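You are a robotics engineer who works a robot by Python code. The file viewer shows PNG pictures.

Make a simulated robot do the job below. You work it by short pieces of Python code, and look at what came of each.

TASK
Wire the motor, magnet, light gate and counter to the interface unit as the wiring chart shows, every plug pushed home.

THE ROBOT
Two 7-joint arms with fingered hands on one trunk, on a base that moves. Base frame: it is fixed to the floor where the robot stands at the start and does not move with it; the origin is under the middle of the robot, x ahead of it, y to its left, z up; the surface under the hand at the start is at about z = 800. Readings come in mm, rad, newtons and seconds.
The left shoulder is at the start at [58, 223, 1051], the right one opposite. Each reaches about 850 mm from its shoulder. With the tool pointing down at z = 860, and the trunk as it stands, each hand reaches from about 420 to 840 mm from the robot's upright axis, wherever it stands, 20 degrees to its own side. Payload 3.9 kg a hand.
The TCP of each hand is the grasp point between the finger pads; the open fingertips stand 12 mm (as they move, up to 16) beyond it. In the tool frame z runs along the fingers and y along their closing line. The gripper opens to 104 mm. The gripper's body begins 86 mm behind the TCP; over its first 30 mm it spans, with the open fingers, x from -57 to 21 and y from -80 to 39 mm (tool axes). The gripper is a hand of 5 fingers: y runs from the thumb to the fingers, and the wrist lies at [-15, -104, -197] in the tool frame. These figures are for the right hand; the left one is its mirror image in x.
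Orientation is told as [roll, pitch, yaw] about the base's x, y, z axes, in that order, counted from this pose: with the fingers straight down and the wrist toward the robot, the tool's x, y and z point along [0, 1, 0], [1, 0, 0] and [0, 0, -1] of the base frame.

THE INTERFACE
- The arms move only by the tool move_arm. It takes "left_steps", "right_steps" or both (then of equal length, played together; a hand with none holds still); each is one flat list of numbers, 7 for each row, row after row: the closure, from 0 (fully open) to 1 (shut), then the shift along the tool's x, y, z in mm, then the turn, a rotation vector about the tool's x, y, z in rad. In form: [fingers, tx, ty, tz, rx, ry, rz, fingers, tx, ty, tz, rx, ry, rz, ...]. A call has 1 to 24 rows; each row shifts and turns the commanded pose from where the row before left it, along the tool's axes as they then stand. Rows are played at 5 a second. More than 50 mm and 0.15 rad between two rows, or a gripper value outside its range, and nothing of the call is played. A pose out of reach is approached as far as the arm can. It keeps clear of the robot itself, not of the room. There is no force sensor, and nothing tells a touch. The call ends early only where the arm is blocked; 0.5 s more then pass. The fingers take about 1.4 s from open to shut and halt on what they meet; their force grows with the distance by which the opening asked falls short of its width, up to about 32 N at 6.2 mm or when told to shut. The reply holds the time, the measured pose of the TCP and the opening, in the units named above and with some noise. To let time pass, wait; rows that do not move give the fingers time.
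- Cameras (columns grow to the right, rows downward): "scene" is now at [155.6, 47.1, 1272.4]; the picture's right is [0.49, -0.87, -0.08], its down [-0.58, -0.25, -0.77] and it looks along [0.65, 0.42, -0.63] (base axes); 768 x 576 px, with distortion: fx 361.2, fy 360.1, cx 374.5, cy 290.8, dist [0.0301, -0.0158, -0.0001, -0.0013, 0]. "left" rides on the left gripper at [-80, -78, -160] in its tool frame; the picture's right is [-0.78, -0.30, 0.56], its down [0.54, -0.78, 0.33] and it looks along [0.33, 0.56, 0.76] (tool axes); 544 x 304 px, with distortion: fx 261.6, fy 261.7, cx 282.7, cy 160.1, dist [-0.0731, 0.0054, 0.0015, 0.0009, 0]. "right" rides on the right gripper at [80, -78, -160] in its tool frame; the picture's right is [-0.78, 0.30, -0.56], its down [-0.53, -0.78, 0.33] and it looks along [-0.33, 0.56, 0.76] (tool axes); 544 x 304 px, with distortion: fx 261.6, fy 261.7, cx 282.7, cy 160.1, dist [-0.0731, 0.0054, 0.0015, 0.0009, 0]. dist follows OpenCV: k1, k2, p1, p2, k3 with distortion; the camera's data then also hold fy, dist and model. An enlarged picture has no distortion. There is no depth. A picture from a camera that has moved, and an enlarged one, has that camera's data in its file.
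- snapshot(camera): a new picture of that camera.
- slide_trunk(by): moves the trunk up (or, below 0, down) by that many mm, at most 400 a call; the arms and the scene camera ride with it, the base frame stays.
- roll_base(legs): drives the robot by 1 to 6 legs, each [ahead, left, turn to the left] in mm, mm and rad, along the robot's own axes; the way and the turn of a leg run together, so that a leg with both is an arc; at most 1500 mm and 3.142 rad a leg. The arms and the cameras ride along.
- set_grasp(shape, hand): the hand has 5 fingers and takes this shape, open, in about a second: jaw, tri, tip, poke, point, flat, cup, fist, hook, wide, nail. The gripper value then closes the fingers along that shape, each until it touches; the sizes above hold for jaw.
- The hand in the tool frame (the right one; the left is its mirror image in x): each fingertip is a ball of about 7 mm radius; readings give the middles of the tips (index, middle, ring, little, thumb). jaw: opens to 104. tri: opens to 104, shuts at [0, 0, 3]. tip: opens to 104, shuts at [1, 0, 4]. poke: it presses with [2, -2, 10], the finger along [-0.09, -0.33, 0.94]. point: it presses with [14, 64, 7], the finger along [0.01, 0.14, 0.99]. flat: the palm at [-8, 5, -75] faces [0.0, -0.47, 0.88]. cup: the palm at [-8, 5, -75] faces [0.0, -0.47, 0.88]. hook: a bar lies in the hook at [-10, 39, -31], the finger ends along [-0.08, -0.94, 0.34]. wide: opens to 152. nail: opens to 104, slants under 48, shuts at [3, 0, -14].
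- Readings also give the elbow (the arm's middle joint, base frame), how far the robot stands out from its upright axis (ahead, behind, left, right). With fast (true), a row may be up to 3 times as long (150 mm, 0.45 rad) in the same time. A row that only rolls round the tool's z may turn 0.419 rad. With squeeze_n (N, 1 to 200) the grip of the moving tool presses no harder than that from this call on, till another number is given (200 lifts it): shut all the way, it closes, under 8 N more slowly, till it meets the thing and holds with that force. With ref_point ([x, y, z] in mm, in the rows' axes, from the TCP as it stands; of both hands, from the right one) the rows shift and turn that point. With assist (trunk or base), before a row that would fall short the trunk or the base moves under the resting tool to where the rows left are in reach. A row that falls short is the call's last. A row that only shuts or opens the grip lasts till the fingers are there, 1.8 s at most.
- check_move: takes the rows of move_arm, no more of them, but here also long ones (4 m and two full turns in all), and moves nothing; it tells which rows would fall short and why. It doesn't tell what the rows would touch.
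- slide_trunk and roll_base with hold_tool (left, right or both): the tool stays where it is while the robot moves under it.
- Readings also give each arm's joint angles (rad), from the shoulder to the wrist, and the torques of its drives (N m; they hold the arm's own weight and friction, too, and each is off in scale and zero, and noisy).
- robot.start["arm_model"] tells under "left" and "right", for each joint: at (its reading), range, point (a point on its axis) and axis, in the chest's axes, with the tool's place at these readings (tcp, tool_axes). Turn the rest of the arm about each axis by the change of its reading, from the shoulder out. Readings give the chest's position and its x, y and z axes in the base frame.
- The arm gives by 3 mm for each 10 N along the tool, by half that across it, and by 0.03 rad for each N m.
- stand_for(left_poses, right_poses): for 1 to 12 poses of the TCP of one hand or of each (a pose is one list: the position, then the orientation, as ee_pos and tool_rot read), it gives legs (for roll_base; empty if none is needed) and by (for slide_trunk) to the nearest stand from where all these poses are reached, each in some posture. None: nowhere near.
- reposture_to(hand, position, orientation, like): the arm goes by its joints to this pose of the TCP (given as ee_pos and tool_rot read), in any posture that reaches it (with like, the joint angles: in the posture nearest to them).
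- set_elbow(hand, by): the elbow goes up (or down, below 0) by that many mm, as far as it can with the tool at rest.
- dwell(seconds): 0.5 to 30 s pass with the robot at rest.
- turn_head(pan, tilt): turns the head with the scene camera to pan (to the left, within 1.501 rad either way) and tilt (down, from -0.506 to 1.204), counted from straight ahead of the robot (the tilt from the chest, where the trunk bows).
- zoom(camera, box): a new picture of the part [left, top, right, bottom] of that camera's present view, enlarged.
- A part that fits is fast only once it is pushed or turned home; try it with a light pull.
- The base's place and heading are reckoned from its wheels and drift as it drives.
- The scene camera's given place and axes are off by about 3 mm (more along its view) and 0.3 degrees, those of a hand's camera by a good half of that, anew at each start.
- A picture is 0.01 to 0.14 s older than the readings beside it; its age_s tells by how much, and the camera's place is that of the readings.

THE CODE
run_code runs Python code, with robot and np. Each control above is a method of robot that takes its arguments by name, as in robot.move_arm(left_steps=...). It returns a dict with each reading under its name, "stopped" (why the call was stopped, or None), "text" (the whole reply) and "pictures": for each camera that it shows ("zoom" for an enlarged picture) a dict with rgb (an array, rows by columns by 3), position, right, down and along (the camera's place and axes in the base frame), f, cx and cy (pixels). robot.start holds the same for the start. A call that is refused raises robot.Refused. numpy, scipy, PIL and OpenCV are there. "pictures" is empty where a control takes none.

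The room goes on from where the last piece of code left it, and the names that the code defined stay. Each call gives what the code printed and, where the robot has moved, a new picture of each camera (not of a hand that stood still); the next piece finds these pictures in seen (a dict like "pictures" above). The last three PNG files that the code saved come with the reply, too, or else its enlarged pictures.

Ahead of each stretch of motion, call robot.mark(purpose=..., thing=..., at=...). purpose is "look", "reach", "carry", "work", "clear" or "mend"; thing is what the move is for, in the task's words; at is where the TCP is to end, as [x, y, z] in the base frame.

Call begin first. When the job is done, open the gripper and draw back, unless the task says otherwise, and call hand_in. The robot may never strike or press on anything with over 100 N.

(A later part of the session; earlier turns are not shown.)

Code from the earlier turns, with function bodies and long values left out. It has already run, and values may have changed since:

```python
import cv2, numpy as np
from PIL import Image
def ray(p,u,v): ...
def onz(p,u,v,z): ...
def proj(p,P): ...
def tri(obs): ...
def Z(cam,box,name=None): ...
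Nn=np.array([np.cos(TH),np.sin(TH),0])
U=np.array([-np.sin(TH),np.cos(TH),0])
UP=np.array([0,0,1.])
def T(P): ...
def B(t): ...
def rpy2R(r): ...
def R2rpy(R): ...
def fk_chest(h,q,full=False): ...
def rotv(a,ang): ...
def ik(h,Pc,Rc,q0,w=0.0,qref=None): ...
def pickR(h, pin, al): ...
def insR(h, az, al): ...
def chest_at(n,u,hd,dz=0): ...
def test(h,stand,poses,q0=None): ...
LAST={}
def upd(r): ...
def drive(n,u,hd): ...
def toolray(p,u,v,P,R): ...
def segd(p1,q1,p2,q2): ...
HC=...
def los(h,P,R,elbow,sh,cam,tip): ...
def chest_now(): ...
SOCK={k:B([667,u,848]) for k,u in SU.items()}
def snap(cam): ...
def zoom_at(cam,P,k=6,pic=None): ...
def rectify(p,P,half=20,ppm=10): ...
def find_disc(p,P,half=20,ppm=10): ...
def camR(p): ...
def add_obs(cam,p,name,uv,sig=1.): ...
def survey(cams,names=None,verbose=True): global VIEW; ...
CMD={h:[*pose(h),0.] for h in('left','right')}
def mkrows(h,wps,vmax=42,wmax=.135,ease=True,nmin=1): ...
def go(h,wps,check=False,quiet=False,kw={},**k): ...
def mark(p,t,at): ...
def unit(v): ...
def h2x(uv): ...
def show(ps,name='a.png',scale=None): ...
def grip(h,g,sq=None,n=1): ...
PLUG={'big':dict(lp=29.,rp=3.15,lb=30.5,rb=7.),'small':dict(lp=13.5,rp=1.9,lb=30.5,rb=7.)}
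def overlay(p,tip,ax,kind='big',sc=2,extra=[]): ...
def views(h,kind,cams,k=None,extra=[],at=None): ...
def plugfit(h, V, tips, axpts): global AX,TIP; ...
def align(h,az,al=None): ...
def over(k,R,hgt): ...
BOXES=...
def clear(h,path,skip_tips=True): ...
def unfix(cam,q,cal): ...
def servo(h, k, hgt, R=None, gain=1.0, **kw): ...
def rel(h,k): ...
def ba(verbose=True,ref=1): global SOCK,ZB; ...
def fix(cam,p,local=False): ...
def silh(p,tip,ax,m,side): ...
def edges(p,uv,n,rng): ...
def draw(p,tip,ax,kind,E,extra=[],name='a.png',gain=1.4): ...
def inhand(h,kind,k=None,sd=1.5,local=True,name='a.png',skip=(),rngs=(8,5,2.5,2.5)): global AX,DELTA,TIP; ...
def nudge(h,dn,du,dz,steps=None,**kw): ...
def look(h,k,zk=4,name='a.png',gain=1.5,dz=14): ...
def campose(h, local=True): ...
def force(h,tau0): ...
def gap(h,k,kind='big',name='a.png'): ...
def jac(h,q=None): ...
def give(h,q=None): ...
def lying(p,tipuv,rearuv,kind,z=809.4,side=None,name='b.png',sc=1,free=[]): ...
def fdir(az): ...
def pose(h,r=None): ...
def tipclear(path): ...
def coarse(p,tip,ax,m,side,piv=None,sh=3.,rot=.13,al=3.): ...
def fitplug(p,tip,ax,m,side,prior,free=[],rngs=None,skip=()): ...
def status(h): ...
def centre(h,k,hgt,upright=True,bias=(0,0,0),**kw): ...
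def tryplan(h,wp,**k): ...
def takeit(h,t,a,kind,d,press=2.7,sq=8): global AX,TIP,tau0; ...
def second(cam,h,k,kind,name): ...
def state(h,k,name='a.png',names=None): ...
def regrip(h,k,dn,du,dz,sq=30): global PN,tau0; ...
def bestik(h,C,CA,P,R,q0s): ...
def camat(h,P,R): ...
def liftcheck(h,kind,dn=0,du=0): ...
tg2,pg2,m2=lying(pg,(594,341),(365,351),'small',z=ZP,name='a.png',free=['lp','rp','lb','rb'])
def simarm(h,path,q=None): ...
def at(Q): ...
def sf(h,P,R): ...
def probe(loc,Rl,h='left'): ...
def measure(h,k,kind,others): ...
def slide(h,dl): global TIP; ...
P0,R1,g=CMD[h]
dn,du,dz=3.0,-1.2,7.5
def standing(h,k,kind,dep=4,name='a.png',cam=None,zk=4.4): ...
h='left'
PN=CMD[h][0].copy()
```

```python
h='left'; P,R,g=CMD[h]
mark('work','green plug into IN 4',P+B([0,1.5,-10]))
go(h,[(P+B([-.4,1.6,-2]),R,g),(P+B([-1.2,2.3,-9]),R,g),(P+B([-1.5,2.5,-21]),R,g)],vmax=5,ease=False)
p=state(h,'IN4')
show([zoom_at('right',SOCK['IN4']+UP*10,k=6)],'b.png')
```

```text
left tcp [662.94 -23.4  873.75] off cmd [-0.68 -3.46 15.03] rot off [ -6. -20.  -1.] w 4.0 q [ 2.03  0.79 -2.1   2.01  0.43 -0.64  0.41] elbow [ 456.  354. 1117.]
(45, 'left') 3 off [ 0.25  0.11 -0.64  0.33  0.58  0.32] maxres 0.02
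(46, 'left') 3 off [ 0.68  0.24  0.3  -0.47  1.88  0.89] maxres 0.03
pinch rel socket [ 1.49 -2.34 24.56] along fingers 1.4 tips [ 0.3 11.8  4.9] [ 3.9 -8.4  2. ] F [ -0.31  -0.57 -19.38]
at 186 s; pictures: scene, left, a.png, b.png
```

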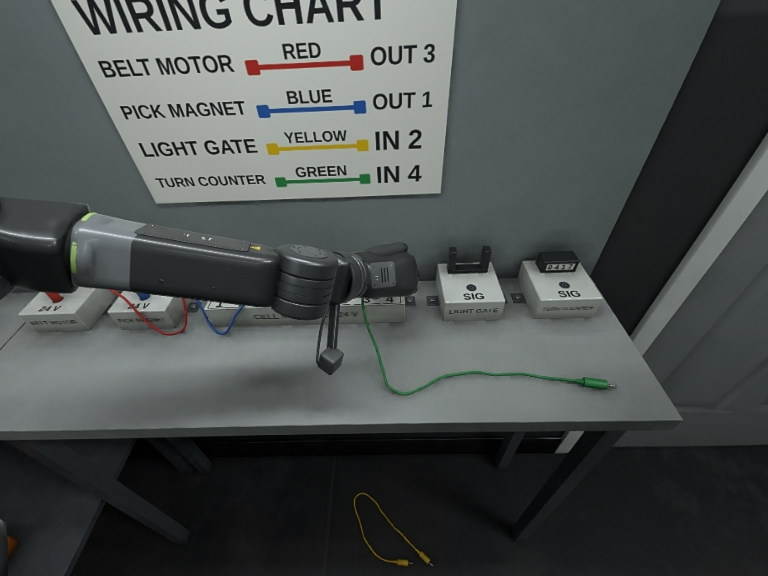

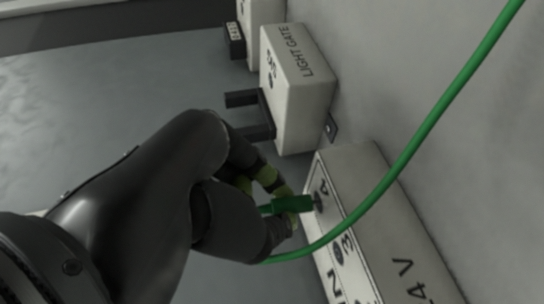

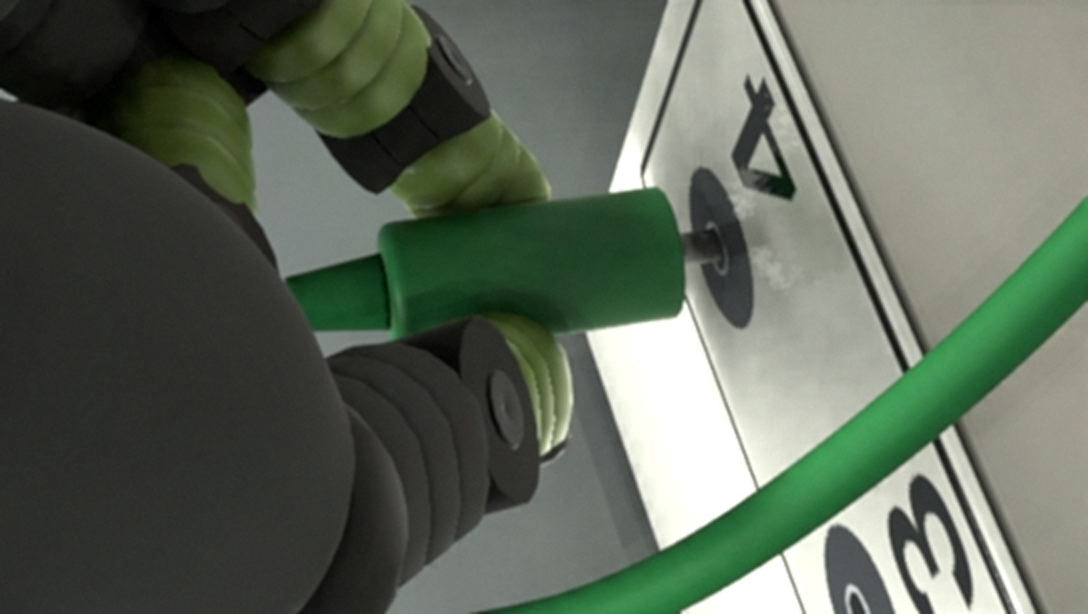

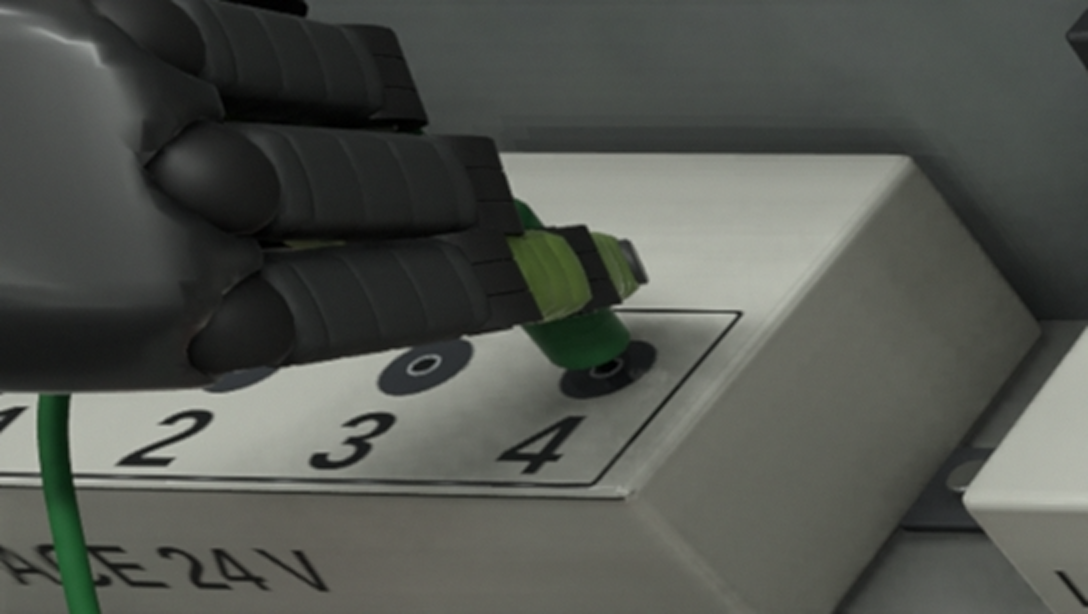

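```python
def standing(h,k,kind,dep=4,name='a.png',cam=None,zk=4.4,lean=(0,0)):
    cam=cam or h
    raw=zoom_at(cam,SOCK[k]+UP*20,k=zk); p=fix(cam,raw,True); P,R=campose(h,True)
    S=SOCK[k]
    def prior(t,a):
        d=S-t; d=d-a*(d@a); return [d@Nn/.15,d@U/.15,a@Nn*8,a@U*8]
    a0=-unit(UP+B([np.radians(lean[0]),np.radians(lean[1]),0]))
    t,a,_,info,E=fitplug(p,S+a0*dep,a0,PLUG[kind],R[:,1],prior,rngs=(10,6,3,2.5))
    ft=np.array(LAST[h+'_fingertips']); g=P+R@((ft[0]+ft[4])/2); d=g-t; al=-(d@a); d=d-a*(d@a)
    print(cam,'tip-socket',T(t-S),'lean of top',-np.degrees(T(a)[:2]),'pinch off axis',T(d),'pinch above barrel front %.1f'%(al-PLUG[kind]['lp']),info)
    draw(p,t,a,kind,E,name=name); return t,a
t,a=standing('left','IN4','small',dep=7,lean=(0,-8))
t,a=standing('left','IN4','small',dep=7,lean=(0,-8),cam='right',name='b.png',zk=6)
```

```text
left tip-socket [ 0.24  0.16 -7.44] lean of top [-2.57 -4.6 ] pinch off axis [2.69 0.07 0.13] pinch above barrel front 18.6 {0: (7, -0.47), 1: (10, -0.07), 2: (4, -0.15), 4: (7, 0.25), 5: (4, -0.01)}
right tip-socket [-0.24  1.36 -6.74] lean of top [-4.12 -9.9 ] pinch off axis [3.98 1.7  0.59] pinch above barrel front 17.8 {0: (9, -1.52), 1: (10, -0.13), 2: (4, -0.11), 4: (7, -0.11), 5: (1, -0.17)}
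at 186 s; pictures: a.png, b.png
```

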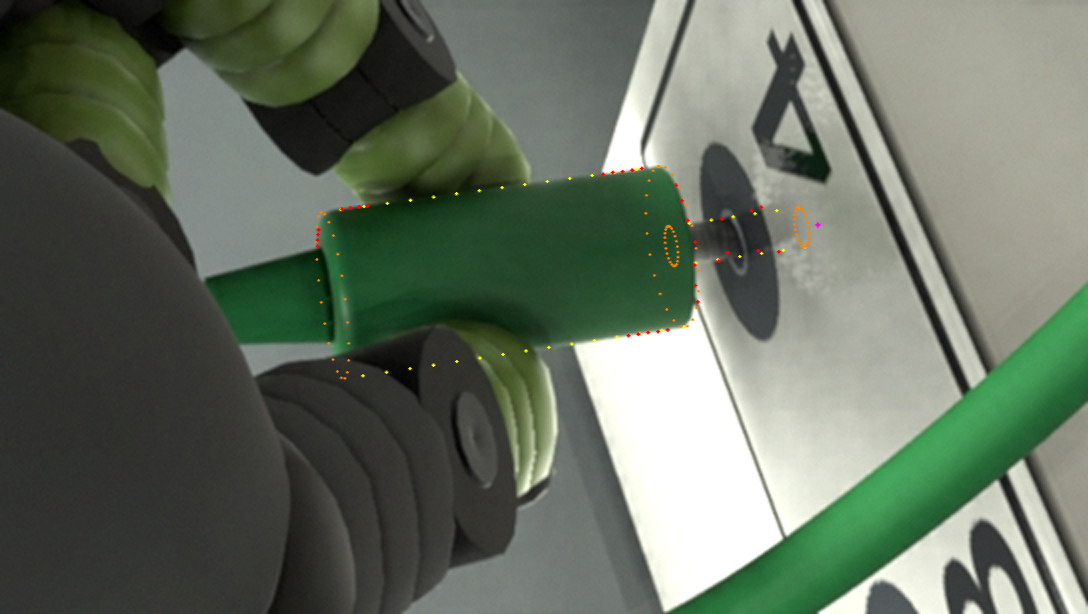

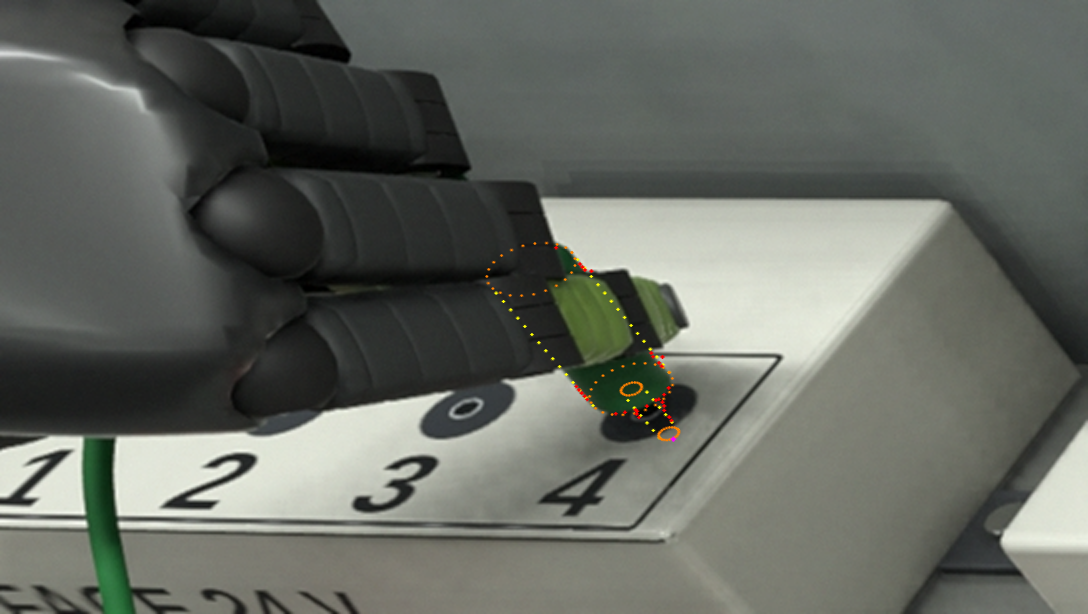

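```python
h='left'; P,R,g=CMD[h]
go(h,[(P+B([1.2,2.4,0]),R,g),(P+B([1.4,2.7,-4]),R,g)],vmax=2.5,ease=False)
p=state(h,'IN4')
t,a=standing('left','IN4','small',dep=12,name='b.png')
```

```text
left tcp [665.63 -20.94 870.43] off cmd [ 0.61 -3.7  15.71] rot off [ -8. -23.  -5.] w 3.9 q [ 2.02  0.8  -2.1   2.01  0.42 -0.63  0.41] elbow [ 458.  358. 1114.]
(46, 'left') 3 off [ 0.7   0.28  0.34 -0.56  1.88  0.86] maxres 0.03
(47, 'left') 3 off [-0.21 -0.55 -0.53  1.54 -0.04  0.65] maxres 0.06
pinch rel socket [ 3.28 -2.28 23.15] along fingers 3.2 tips [ 0.2 13.3  5.5] [ 5.5 -6.9  0.9] F [  1.05   1.46 -21.15]
left tip-socket [ -0.69  -5.96 -12.37] lean of top [2.8  3.95] pinch off axis [ 2.22  1.22 -0.19] pinch above barrel front 22.4 {0: (10, -0.47), 1: (3, 0.22), 2: (4, -0.25), 3: (5, 0.08), 4: (4, -0.28)}
at 187 s; pictures: scene, a.png, b.png
```

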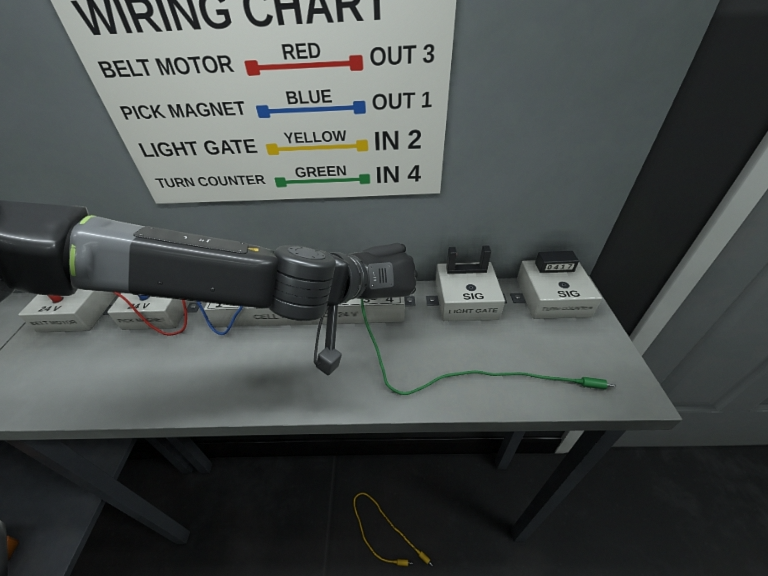

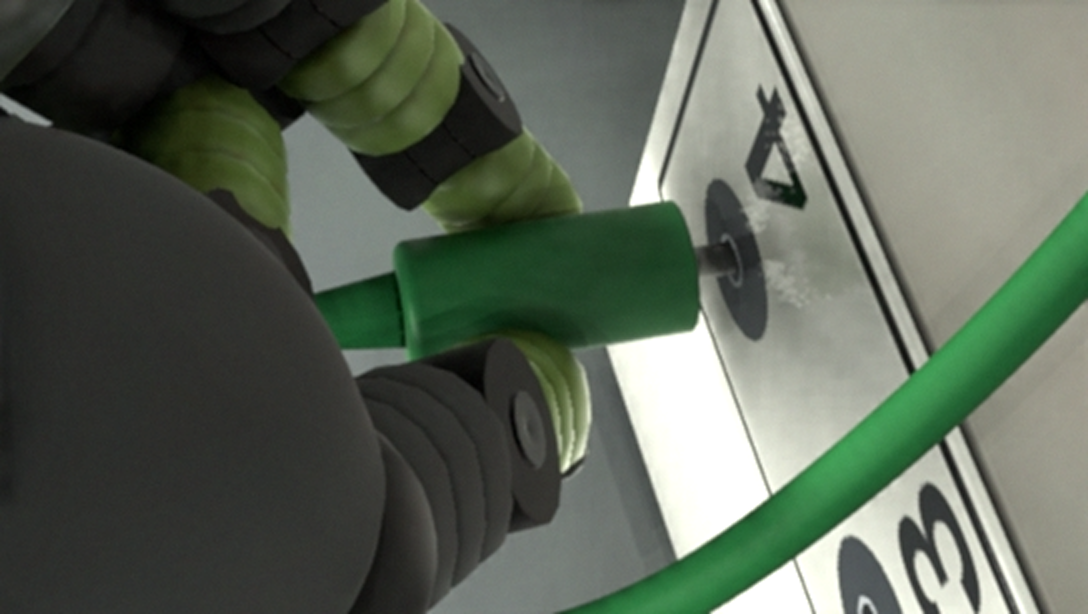

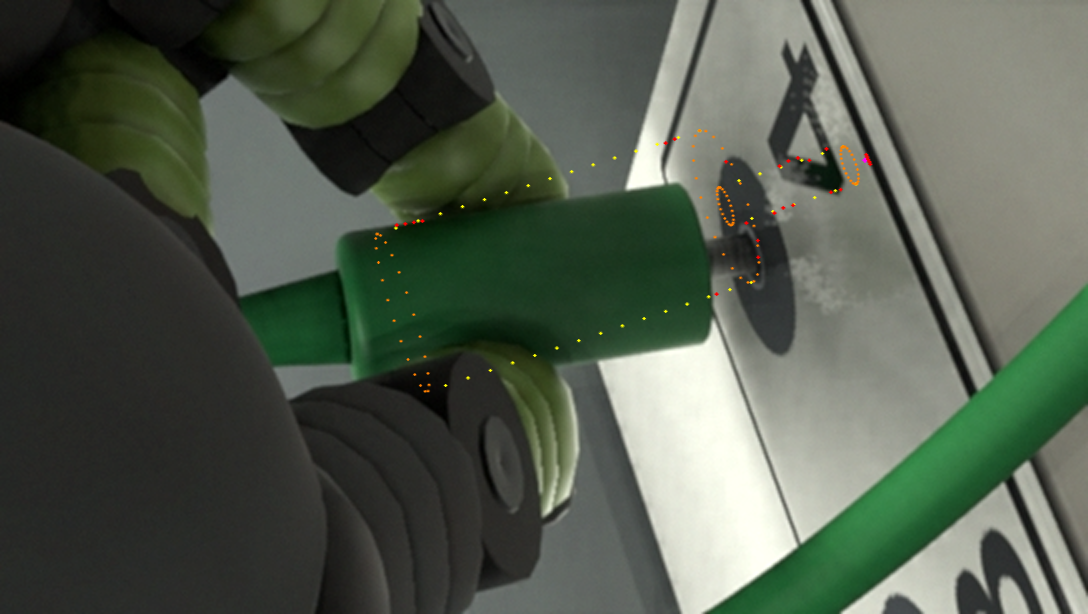

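```python
h='left'; P,R,g=CMD[h]
go(h,[(P+B([-.5,4.0,0]),R,g)],vmax=2.0,ease=False)
p=state(h,'IN4')
t,a=standing('left','IN4','small',dep=7.5,lean=(-2,-3),name='b.png')
```

```text
left tcp [665.52 -18.58 868.41] off cmd [ 1.   -5.34 13.69] rot off [ -9. -20.  -3.] w 4.1 q [ 2.01  0.81 -2.1   2.01  0.41 -0.62  0.4 ] elbow [ 454.  359. 1112.]
(47, 'left') 3 off [-0.24 -0.56 -0.48  1.5  -0.09  0.65] maxres 0.06
(48, 'left') 3 off [ 0.4  -0.03 -0.6   0.72  0.77  0.33] maxres 0.03
pinch rel socket [ 3.09 -1.08 20.95] along fingers 3.1 tips [ 0.1 14.6  4.8] [ 5.7 -4.2  0.4] F [ -0.47   2.87 -17.87]
left tip-socket [ 0.14  0.13 -8.64] lean of top [-1.55 -3.16] pinch off axis [3.75 0.42 0.12] pinch above barrel front 16.1 {0: (12, 0.34), 1: (10, -0.19), 2: (4, -0.13), 4: (7, -0.07), 5: (4, 0.05)}
at 188 s; pictures: scene, left, a.png, b.png
```

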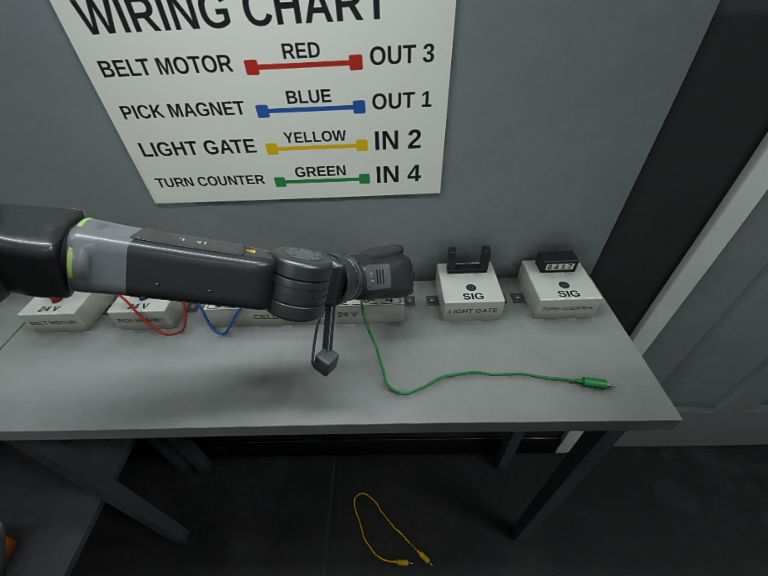

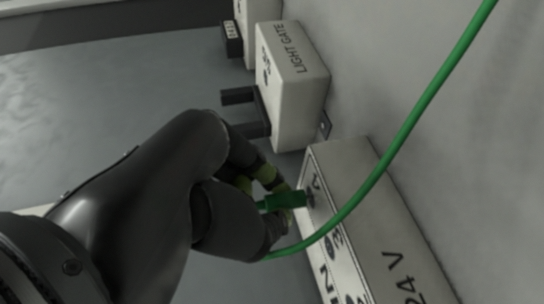

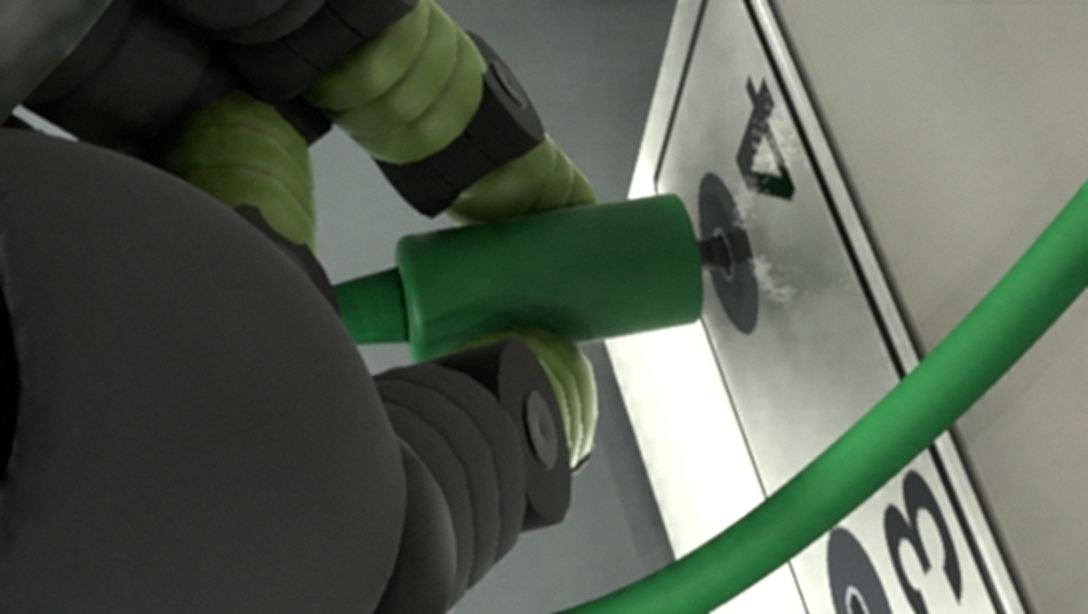

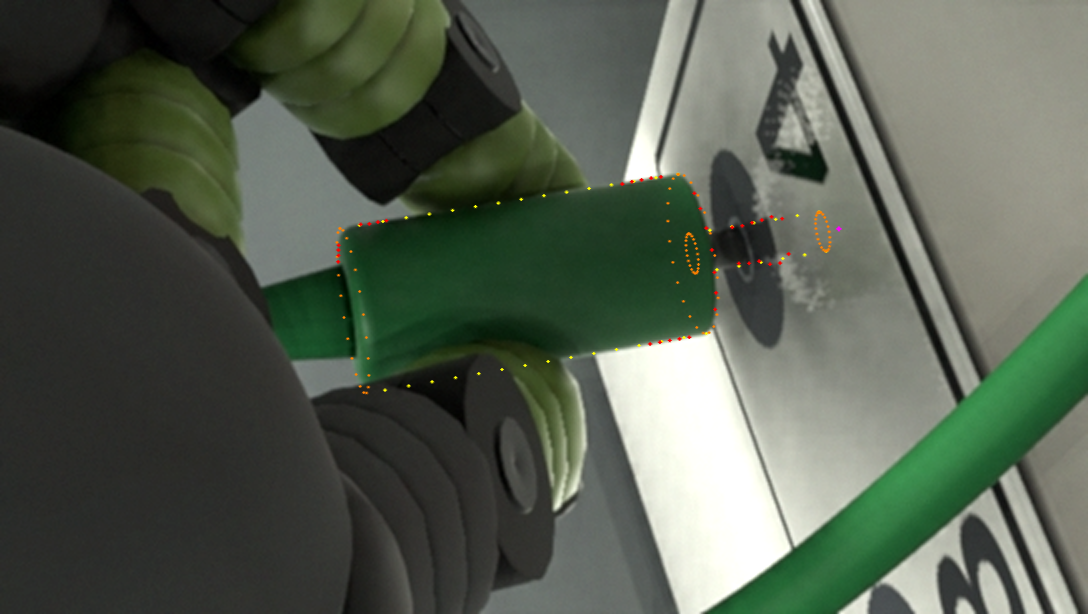

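```python
h='left'; P,R,g=CMD[h]
go(h,[(P+B([-.3,2.0,-2.5]),R,g),(P+B([-.5,2.5,-8]),R,g)],vmax=4.5,ease=False)
p=state(h,'IN4')
t,a=standing('left','IN4','small',dep=10,lean=(-1,-2),name='b.png')
```

```text
left tcp [664.85 -15.36 862.29] off cmd [ 0.83 -4.61 15.57] rot off [-10. -23.  -2.] w 4.3 q [ 1.99  0.81 -2.09  2.01  0.39 -0.62  0.41] elbow [ 453.  363. 1111.]
(48, 'left') 3 off [ 0.42 -0.02 -0.65  0.73  0.79  0.32] maxres 0.03
(49, 'left') 2 off [-0.24 -0.12  0.58 -0.27 -0.28  0.04] maxres 0.02
pinch rel socket [ 4.38  0.12 15.25] along fingers 4.4 tips [ 0.4 16.1  6. ] [ 6.1 -3.1  0.8] F [ -1.46   2.45 -20.59]
left tip-socket [ -1.1   -6.89 -11.4 ] lean of top [4.89 6.1 ] pinch off axis [ 3.13  4.07 -0.71] pinch above barrel front 14.2 {0: (8, 0.26), 1: (1, 0.92), 2: (3, -0.4), 3: (5, -0.01), 4: (2, 0.48)}
at 189 s; pictures: scene, left, a.png, b.png
```

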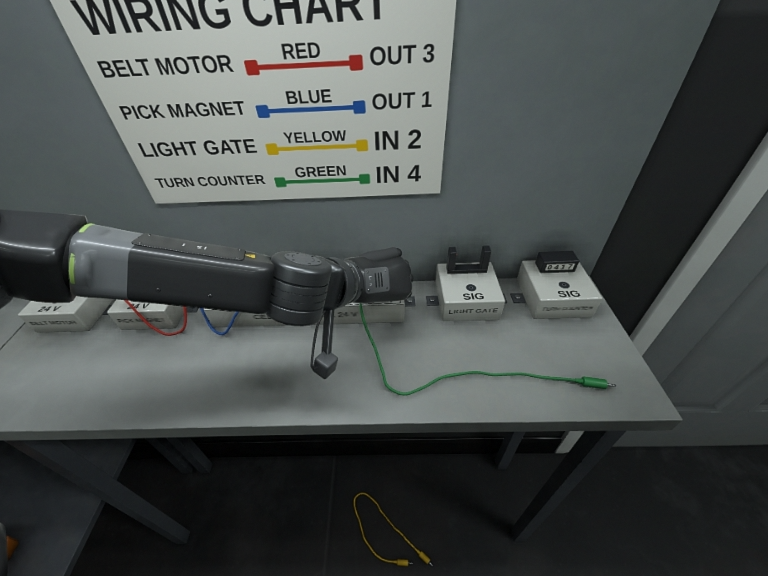

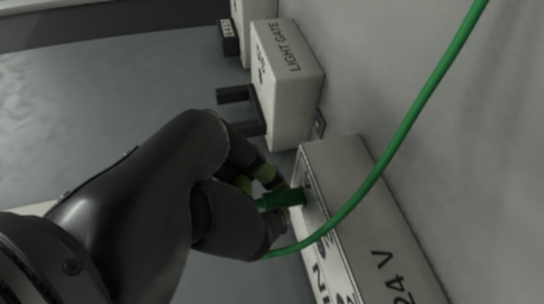

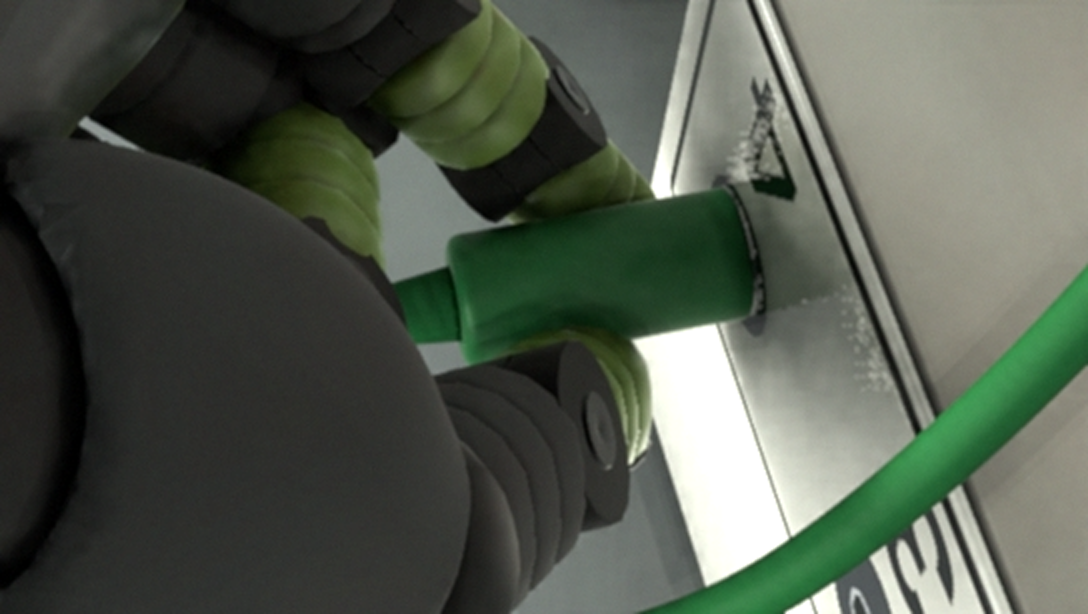

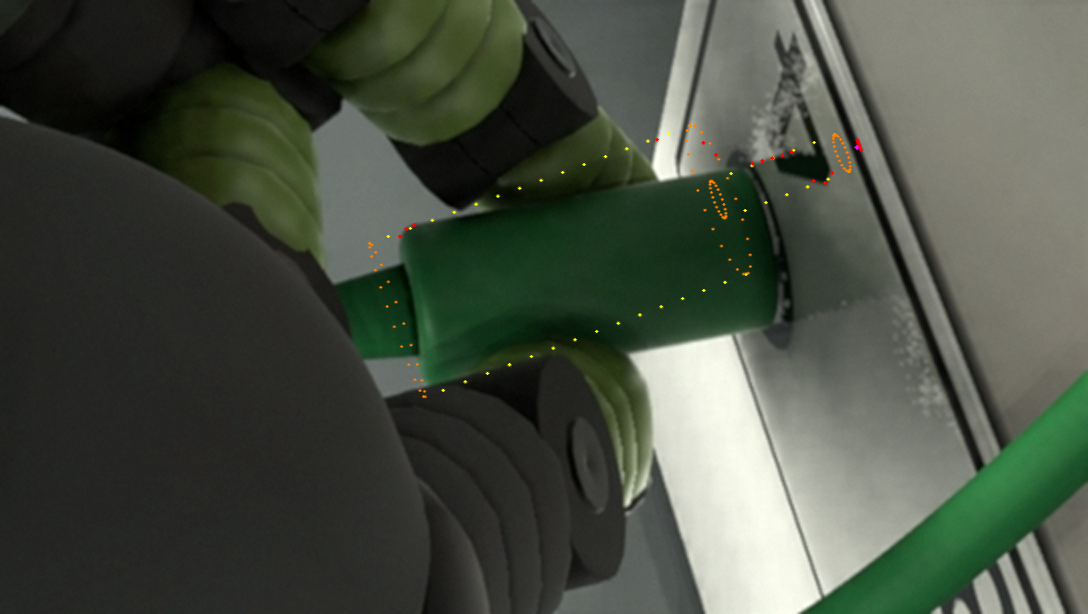

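```python
def homecheck(cam,k,kind,name,zk=6,gain=1.5):
    raw=zoom_at(cam,SOCK[k]+UP*12,k=zk); ps=fix(cam,raw,True); q=dict(ps); q['rgb']=np.clip(ps['rgb']*gain,0,255).astype('u1')
    im=overlay(q,SOCK[k]-UP*PLUG[kind]['lp'],-UP,kind,sc=3,extra=[SOCK[k]]); c=((proj(ps,SOCK[k]+UP*12)+.5)*3).astype(int); x0=max(0,c[0]-500);y0=max(0,c[1]-350)
    Image.fromarray(im[y0:y0+700,x0:x0+1000]).save(name)
homecheck('left','IN4','small','a.png'); homecheck('right','IN4','small','b.png')
```

```text
at 189 s; pictures: a.png, b.png
```

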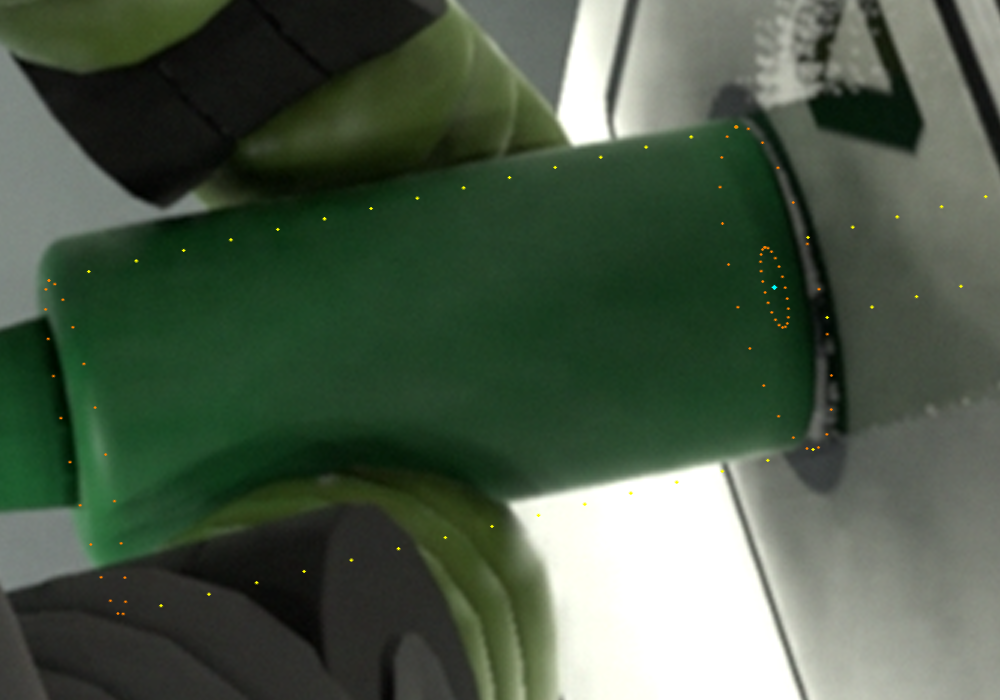

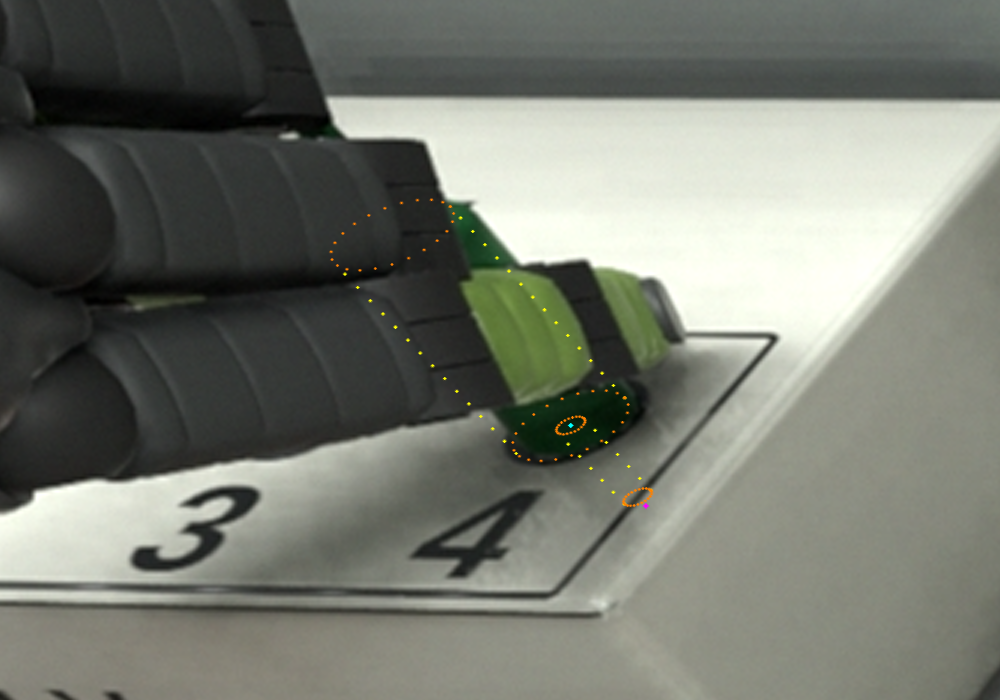

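```python
h='left'; P,R,g=CMD[h]
base=PN+B([0.3,1.5,0]); zn=T(P)[2]+15.5
def atz(Q,z): Q=Q.copy(); Q[2]=z; return Q
mark('work','light pull on green plug in IN 4',atz(base,zn+1))
go(h,[(P+B([0,1.5,-1.5]),R,g)],nmin=1,quiet=True)
go(h,[(atz(base,zn),R,g),(atz(base,zn+4.5),R,g)],vmax=7,ease=False)
p=state(h,'IN4')
homecheck('left','IN4','small','b.png')
```

```text
left tcp [671.28 -19.91 865.74] off cmd [ 5.86  1.03 -0.99] rot off [-6.  1.  5.] w 3.7 q [ 2.02  0.79 -2.1   2.    0.46 -0.63  0.39] elbow [ 456.  356. 1115.]
(49, 'left') 2 off [-0.28 -0.09  0.59 -0.35 -0.34  0.03] maxres 0.02
(50, 'left') 1 off [ 0.65 -0.58 -0.12  1.39  1.33  0.49] maxres 0.02
pinch rel socket [ 8.42 -0.93 16.4 ] along fingers 8.4 tips [-0.6  9.7  4.8] [ 4.2 -3.7  1.4] F [-9.52  1.29  6.74]
at 191 s; pictures: scene, left, a.png, b.png
```

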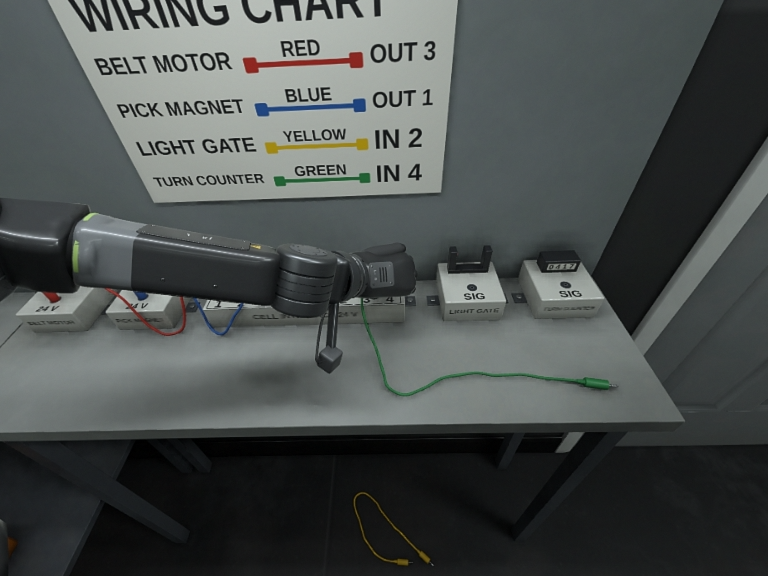

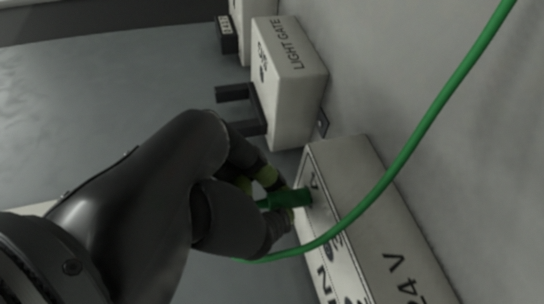

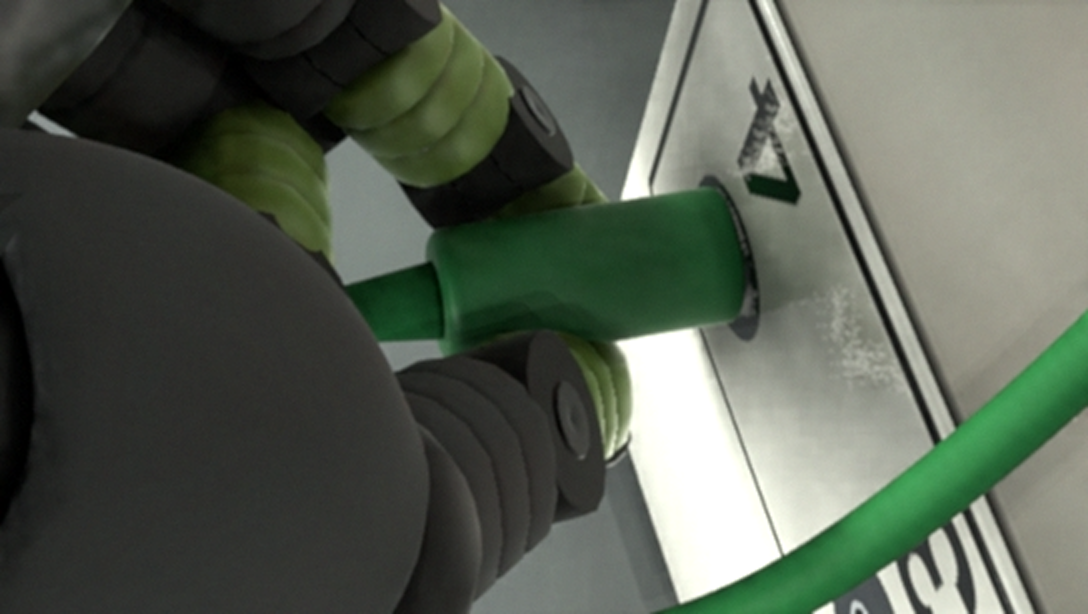

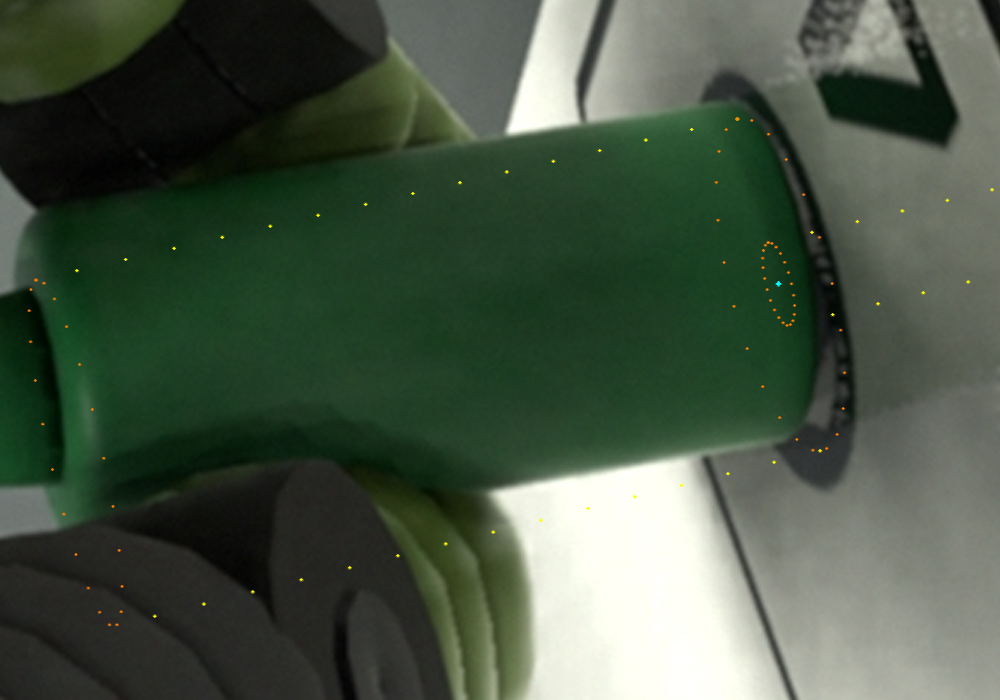

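```python
h='left'; P,R,g=CMD[h]
mark('clear','green plug in IN 4',P+B([0,-1,2]))
go(h,[(P+B([1,-.5,-2]),R,.86),(P+B([0,-1,0]),R,.79)],nmin=2,ease=False)
p=state(h,'IN4')
homecheck('left','IN4','small','b.png'); homecheck('right','IN4','small','c.png')
```

```text
left tcp [666.66 -24.93 867.23] off cmd [ 1.24 -2.99  0.5 ] rot off [-1.  2. -2.] w 23.9 q [ 2.03  0.78 -2.1   2.    0.47 -0.63  0.38] elbow [ 455.  351. 1116.]
(50, 'left') 1 off [ 0.63 -0.62 -0.12  1.46  1.3   0.49] maxres 0.02
(51, 'left') 2 off [ 0.34  1.07 -0.5  -1.41  0.12 -0.79] maxres 0.02
pinch rel socket [ 3.9  -0.83 17.32] along fingers 3.9 tips [-0.2 19.   3.6] [  0.9 -19.5   3.9] F [ 0.51 -0.39 -0.7 ]
at 192 s; pictures: scene, left, a.png, b.png, c.png
```

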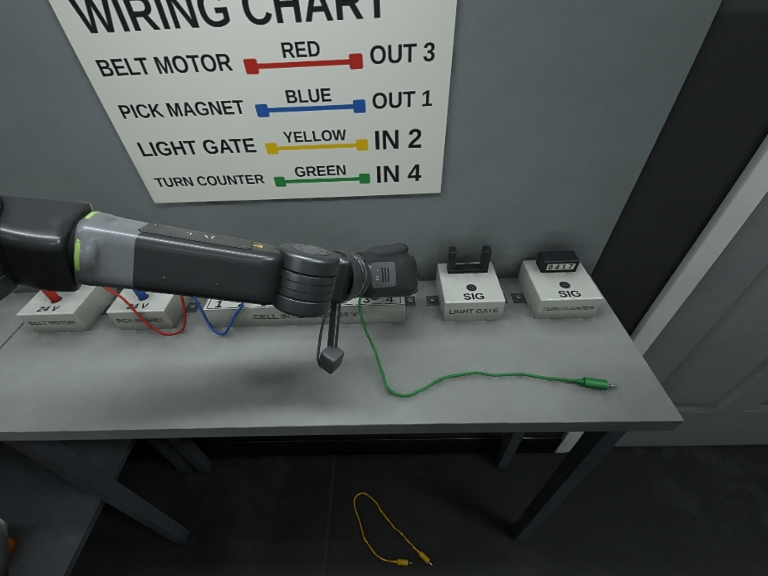

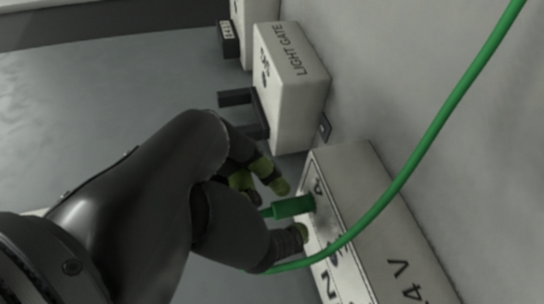

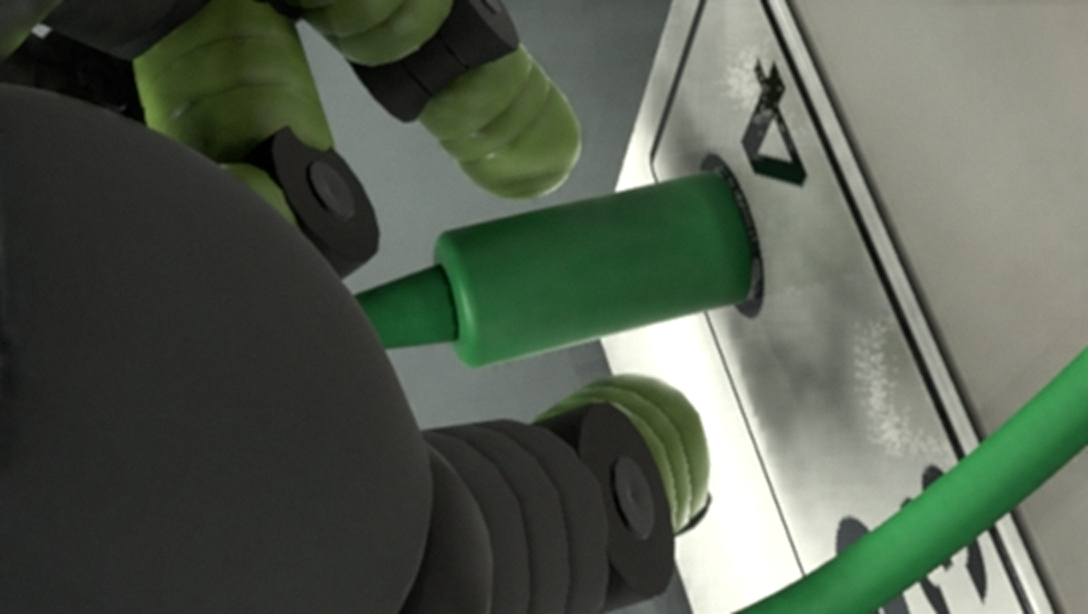

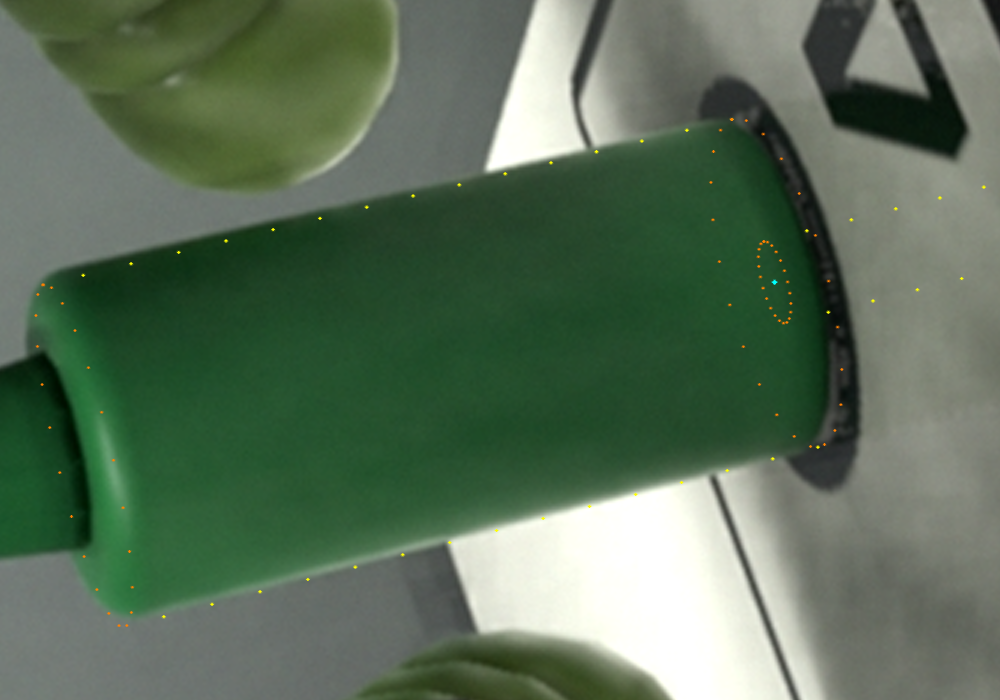

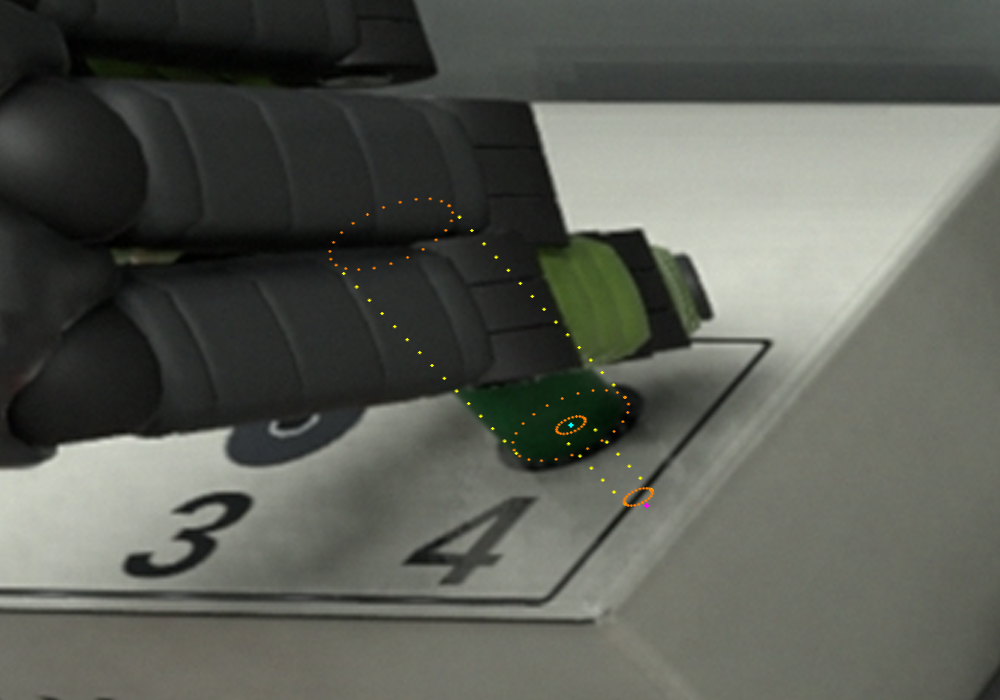

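```python
import time
print(T(tg2),T(pg2) if np.ndim(pg2)==1 else type(pg2))
c=B([497,-320,809])
ps=zoom_at('scene',c,k=6); pr=zoom_at('right',c,k=4); pl=zoom_at('left',c,k=4)
print(pr is None,pl is None)
show([ps],'a.png'); 
if pr is not None: show([pr],'b.png')
show([snap('right')],'c.png')
print(BOXES); print(HC)
```

```text
[ 497.58 -353.53  809.2 ] [ 0.03 -1.    0.  ]
False True
[(445, 740, -402, 640, 0, 802.4), (740, 800, -900, 2000, 0, 2000), (630, 733, -60, 305, 0, 848.6), (633.5, 733, 355, 455, 0, 848.6), (635, 733, 510, 610, 0, 848.6), (628, 733, -215, -113, 0, 848.6), (626, 733, -370, -268, 0, 848.6), (695, 730, 385, 425, 0, 892), (695, 732, 515, 595, 0, 890), (700, 732, 85, 160, 0, 866), (700, 728, -200, -128, 0, 895), (698, 730, -350, -290, 0, 880), (155, 740, 622, 2000, 0, 802.4), (250, 450, 630, 780, 0, 850), (556, 740, 773, 1100, 0, 1150)]
[((0, -14, 3), (0, -24, -20), 8), ((0, -24, -20), (3, -38, -50), 10), ((3, -38, -50), (5, -55, -95), 19), ((0, 14, 3), (3, 24, -15), 8), ((3, 24, -15), (10, 28, -33), 8), ((10, 28, -33), (10, 30, -80), 9), ((-10, 5, -32), (-42, 5, -42), 9), ((-10, 26, -47), (-44, 20, -52), 9), ((-15, 2, -88), (-15, -55, -150), 38), ((-15, -55, -150), (-15, -104, -197), 45), ((80, -78, -160), (85, -90, -180), 22), ((80, -85, -175), (10, -70, -160), 8)]
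at 192 s; pictures: a.png, b.png, c.png
```

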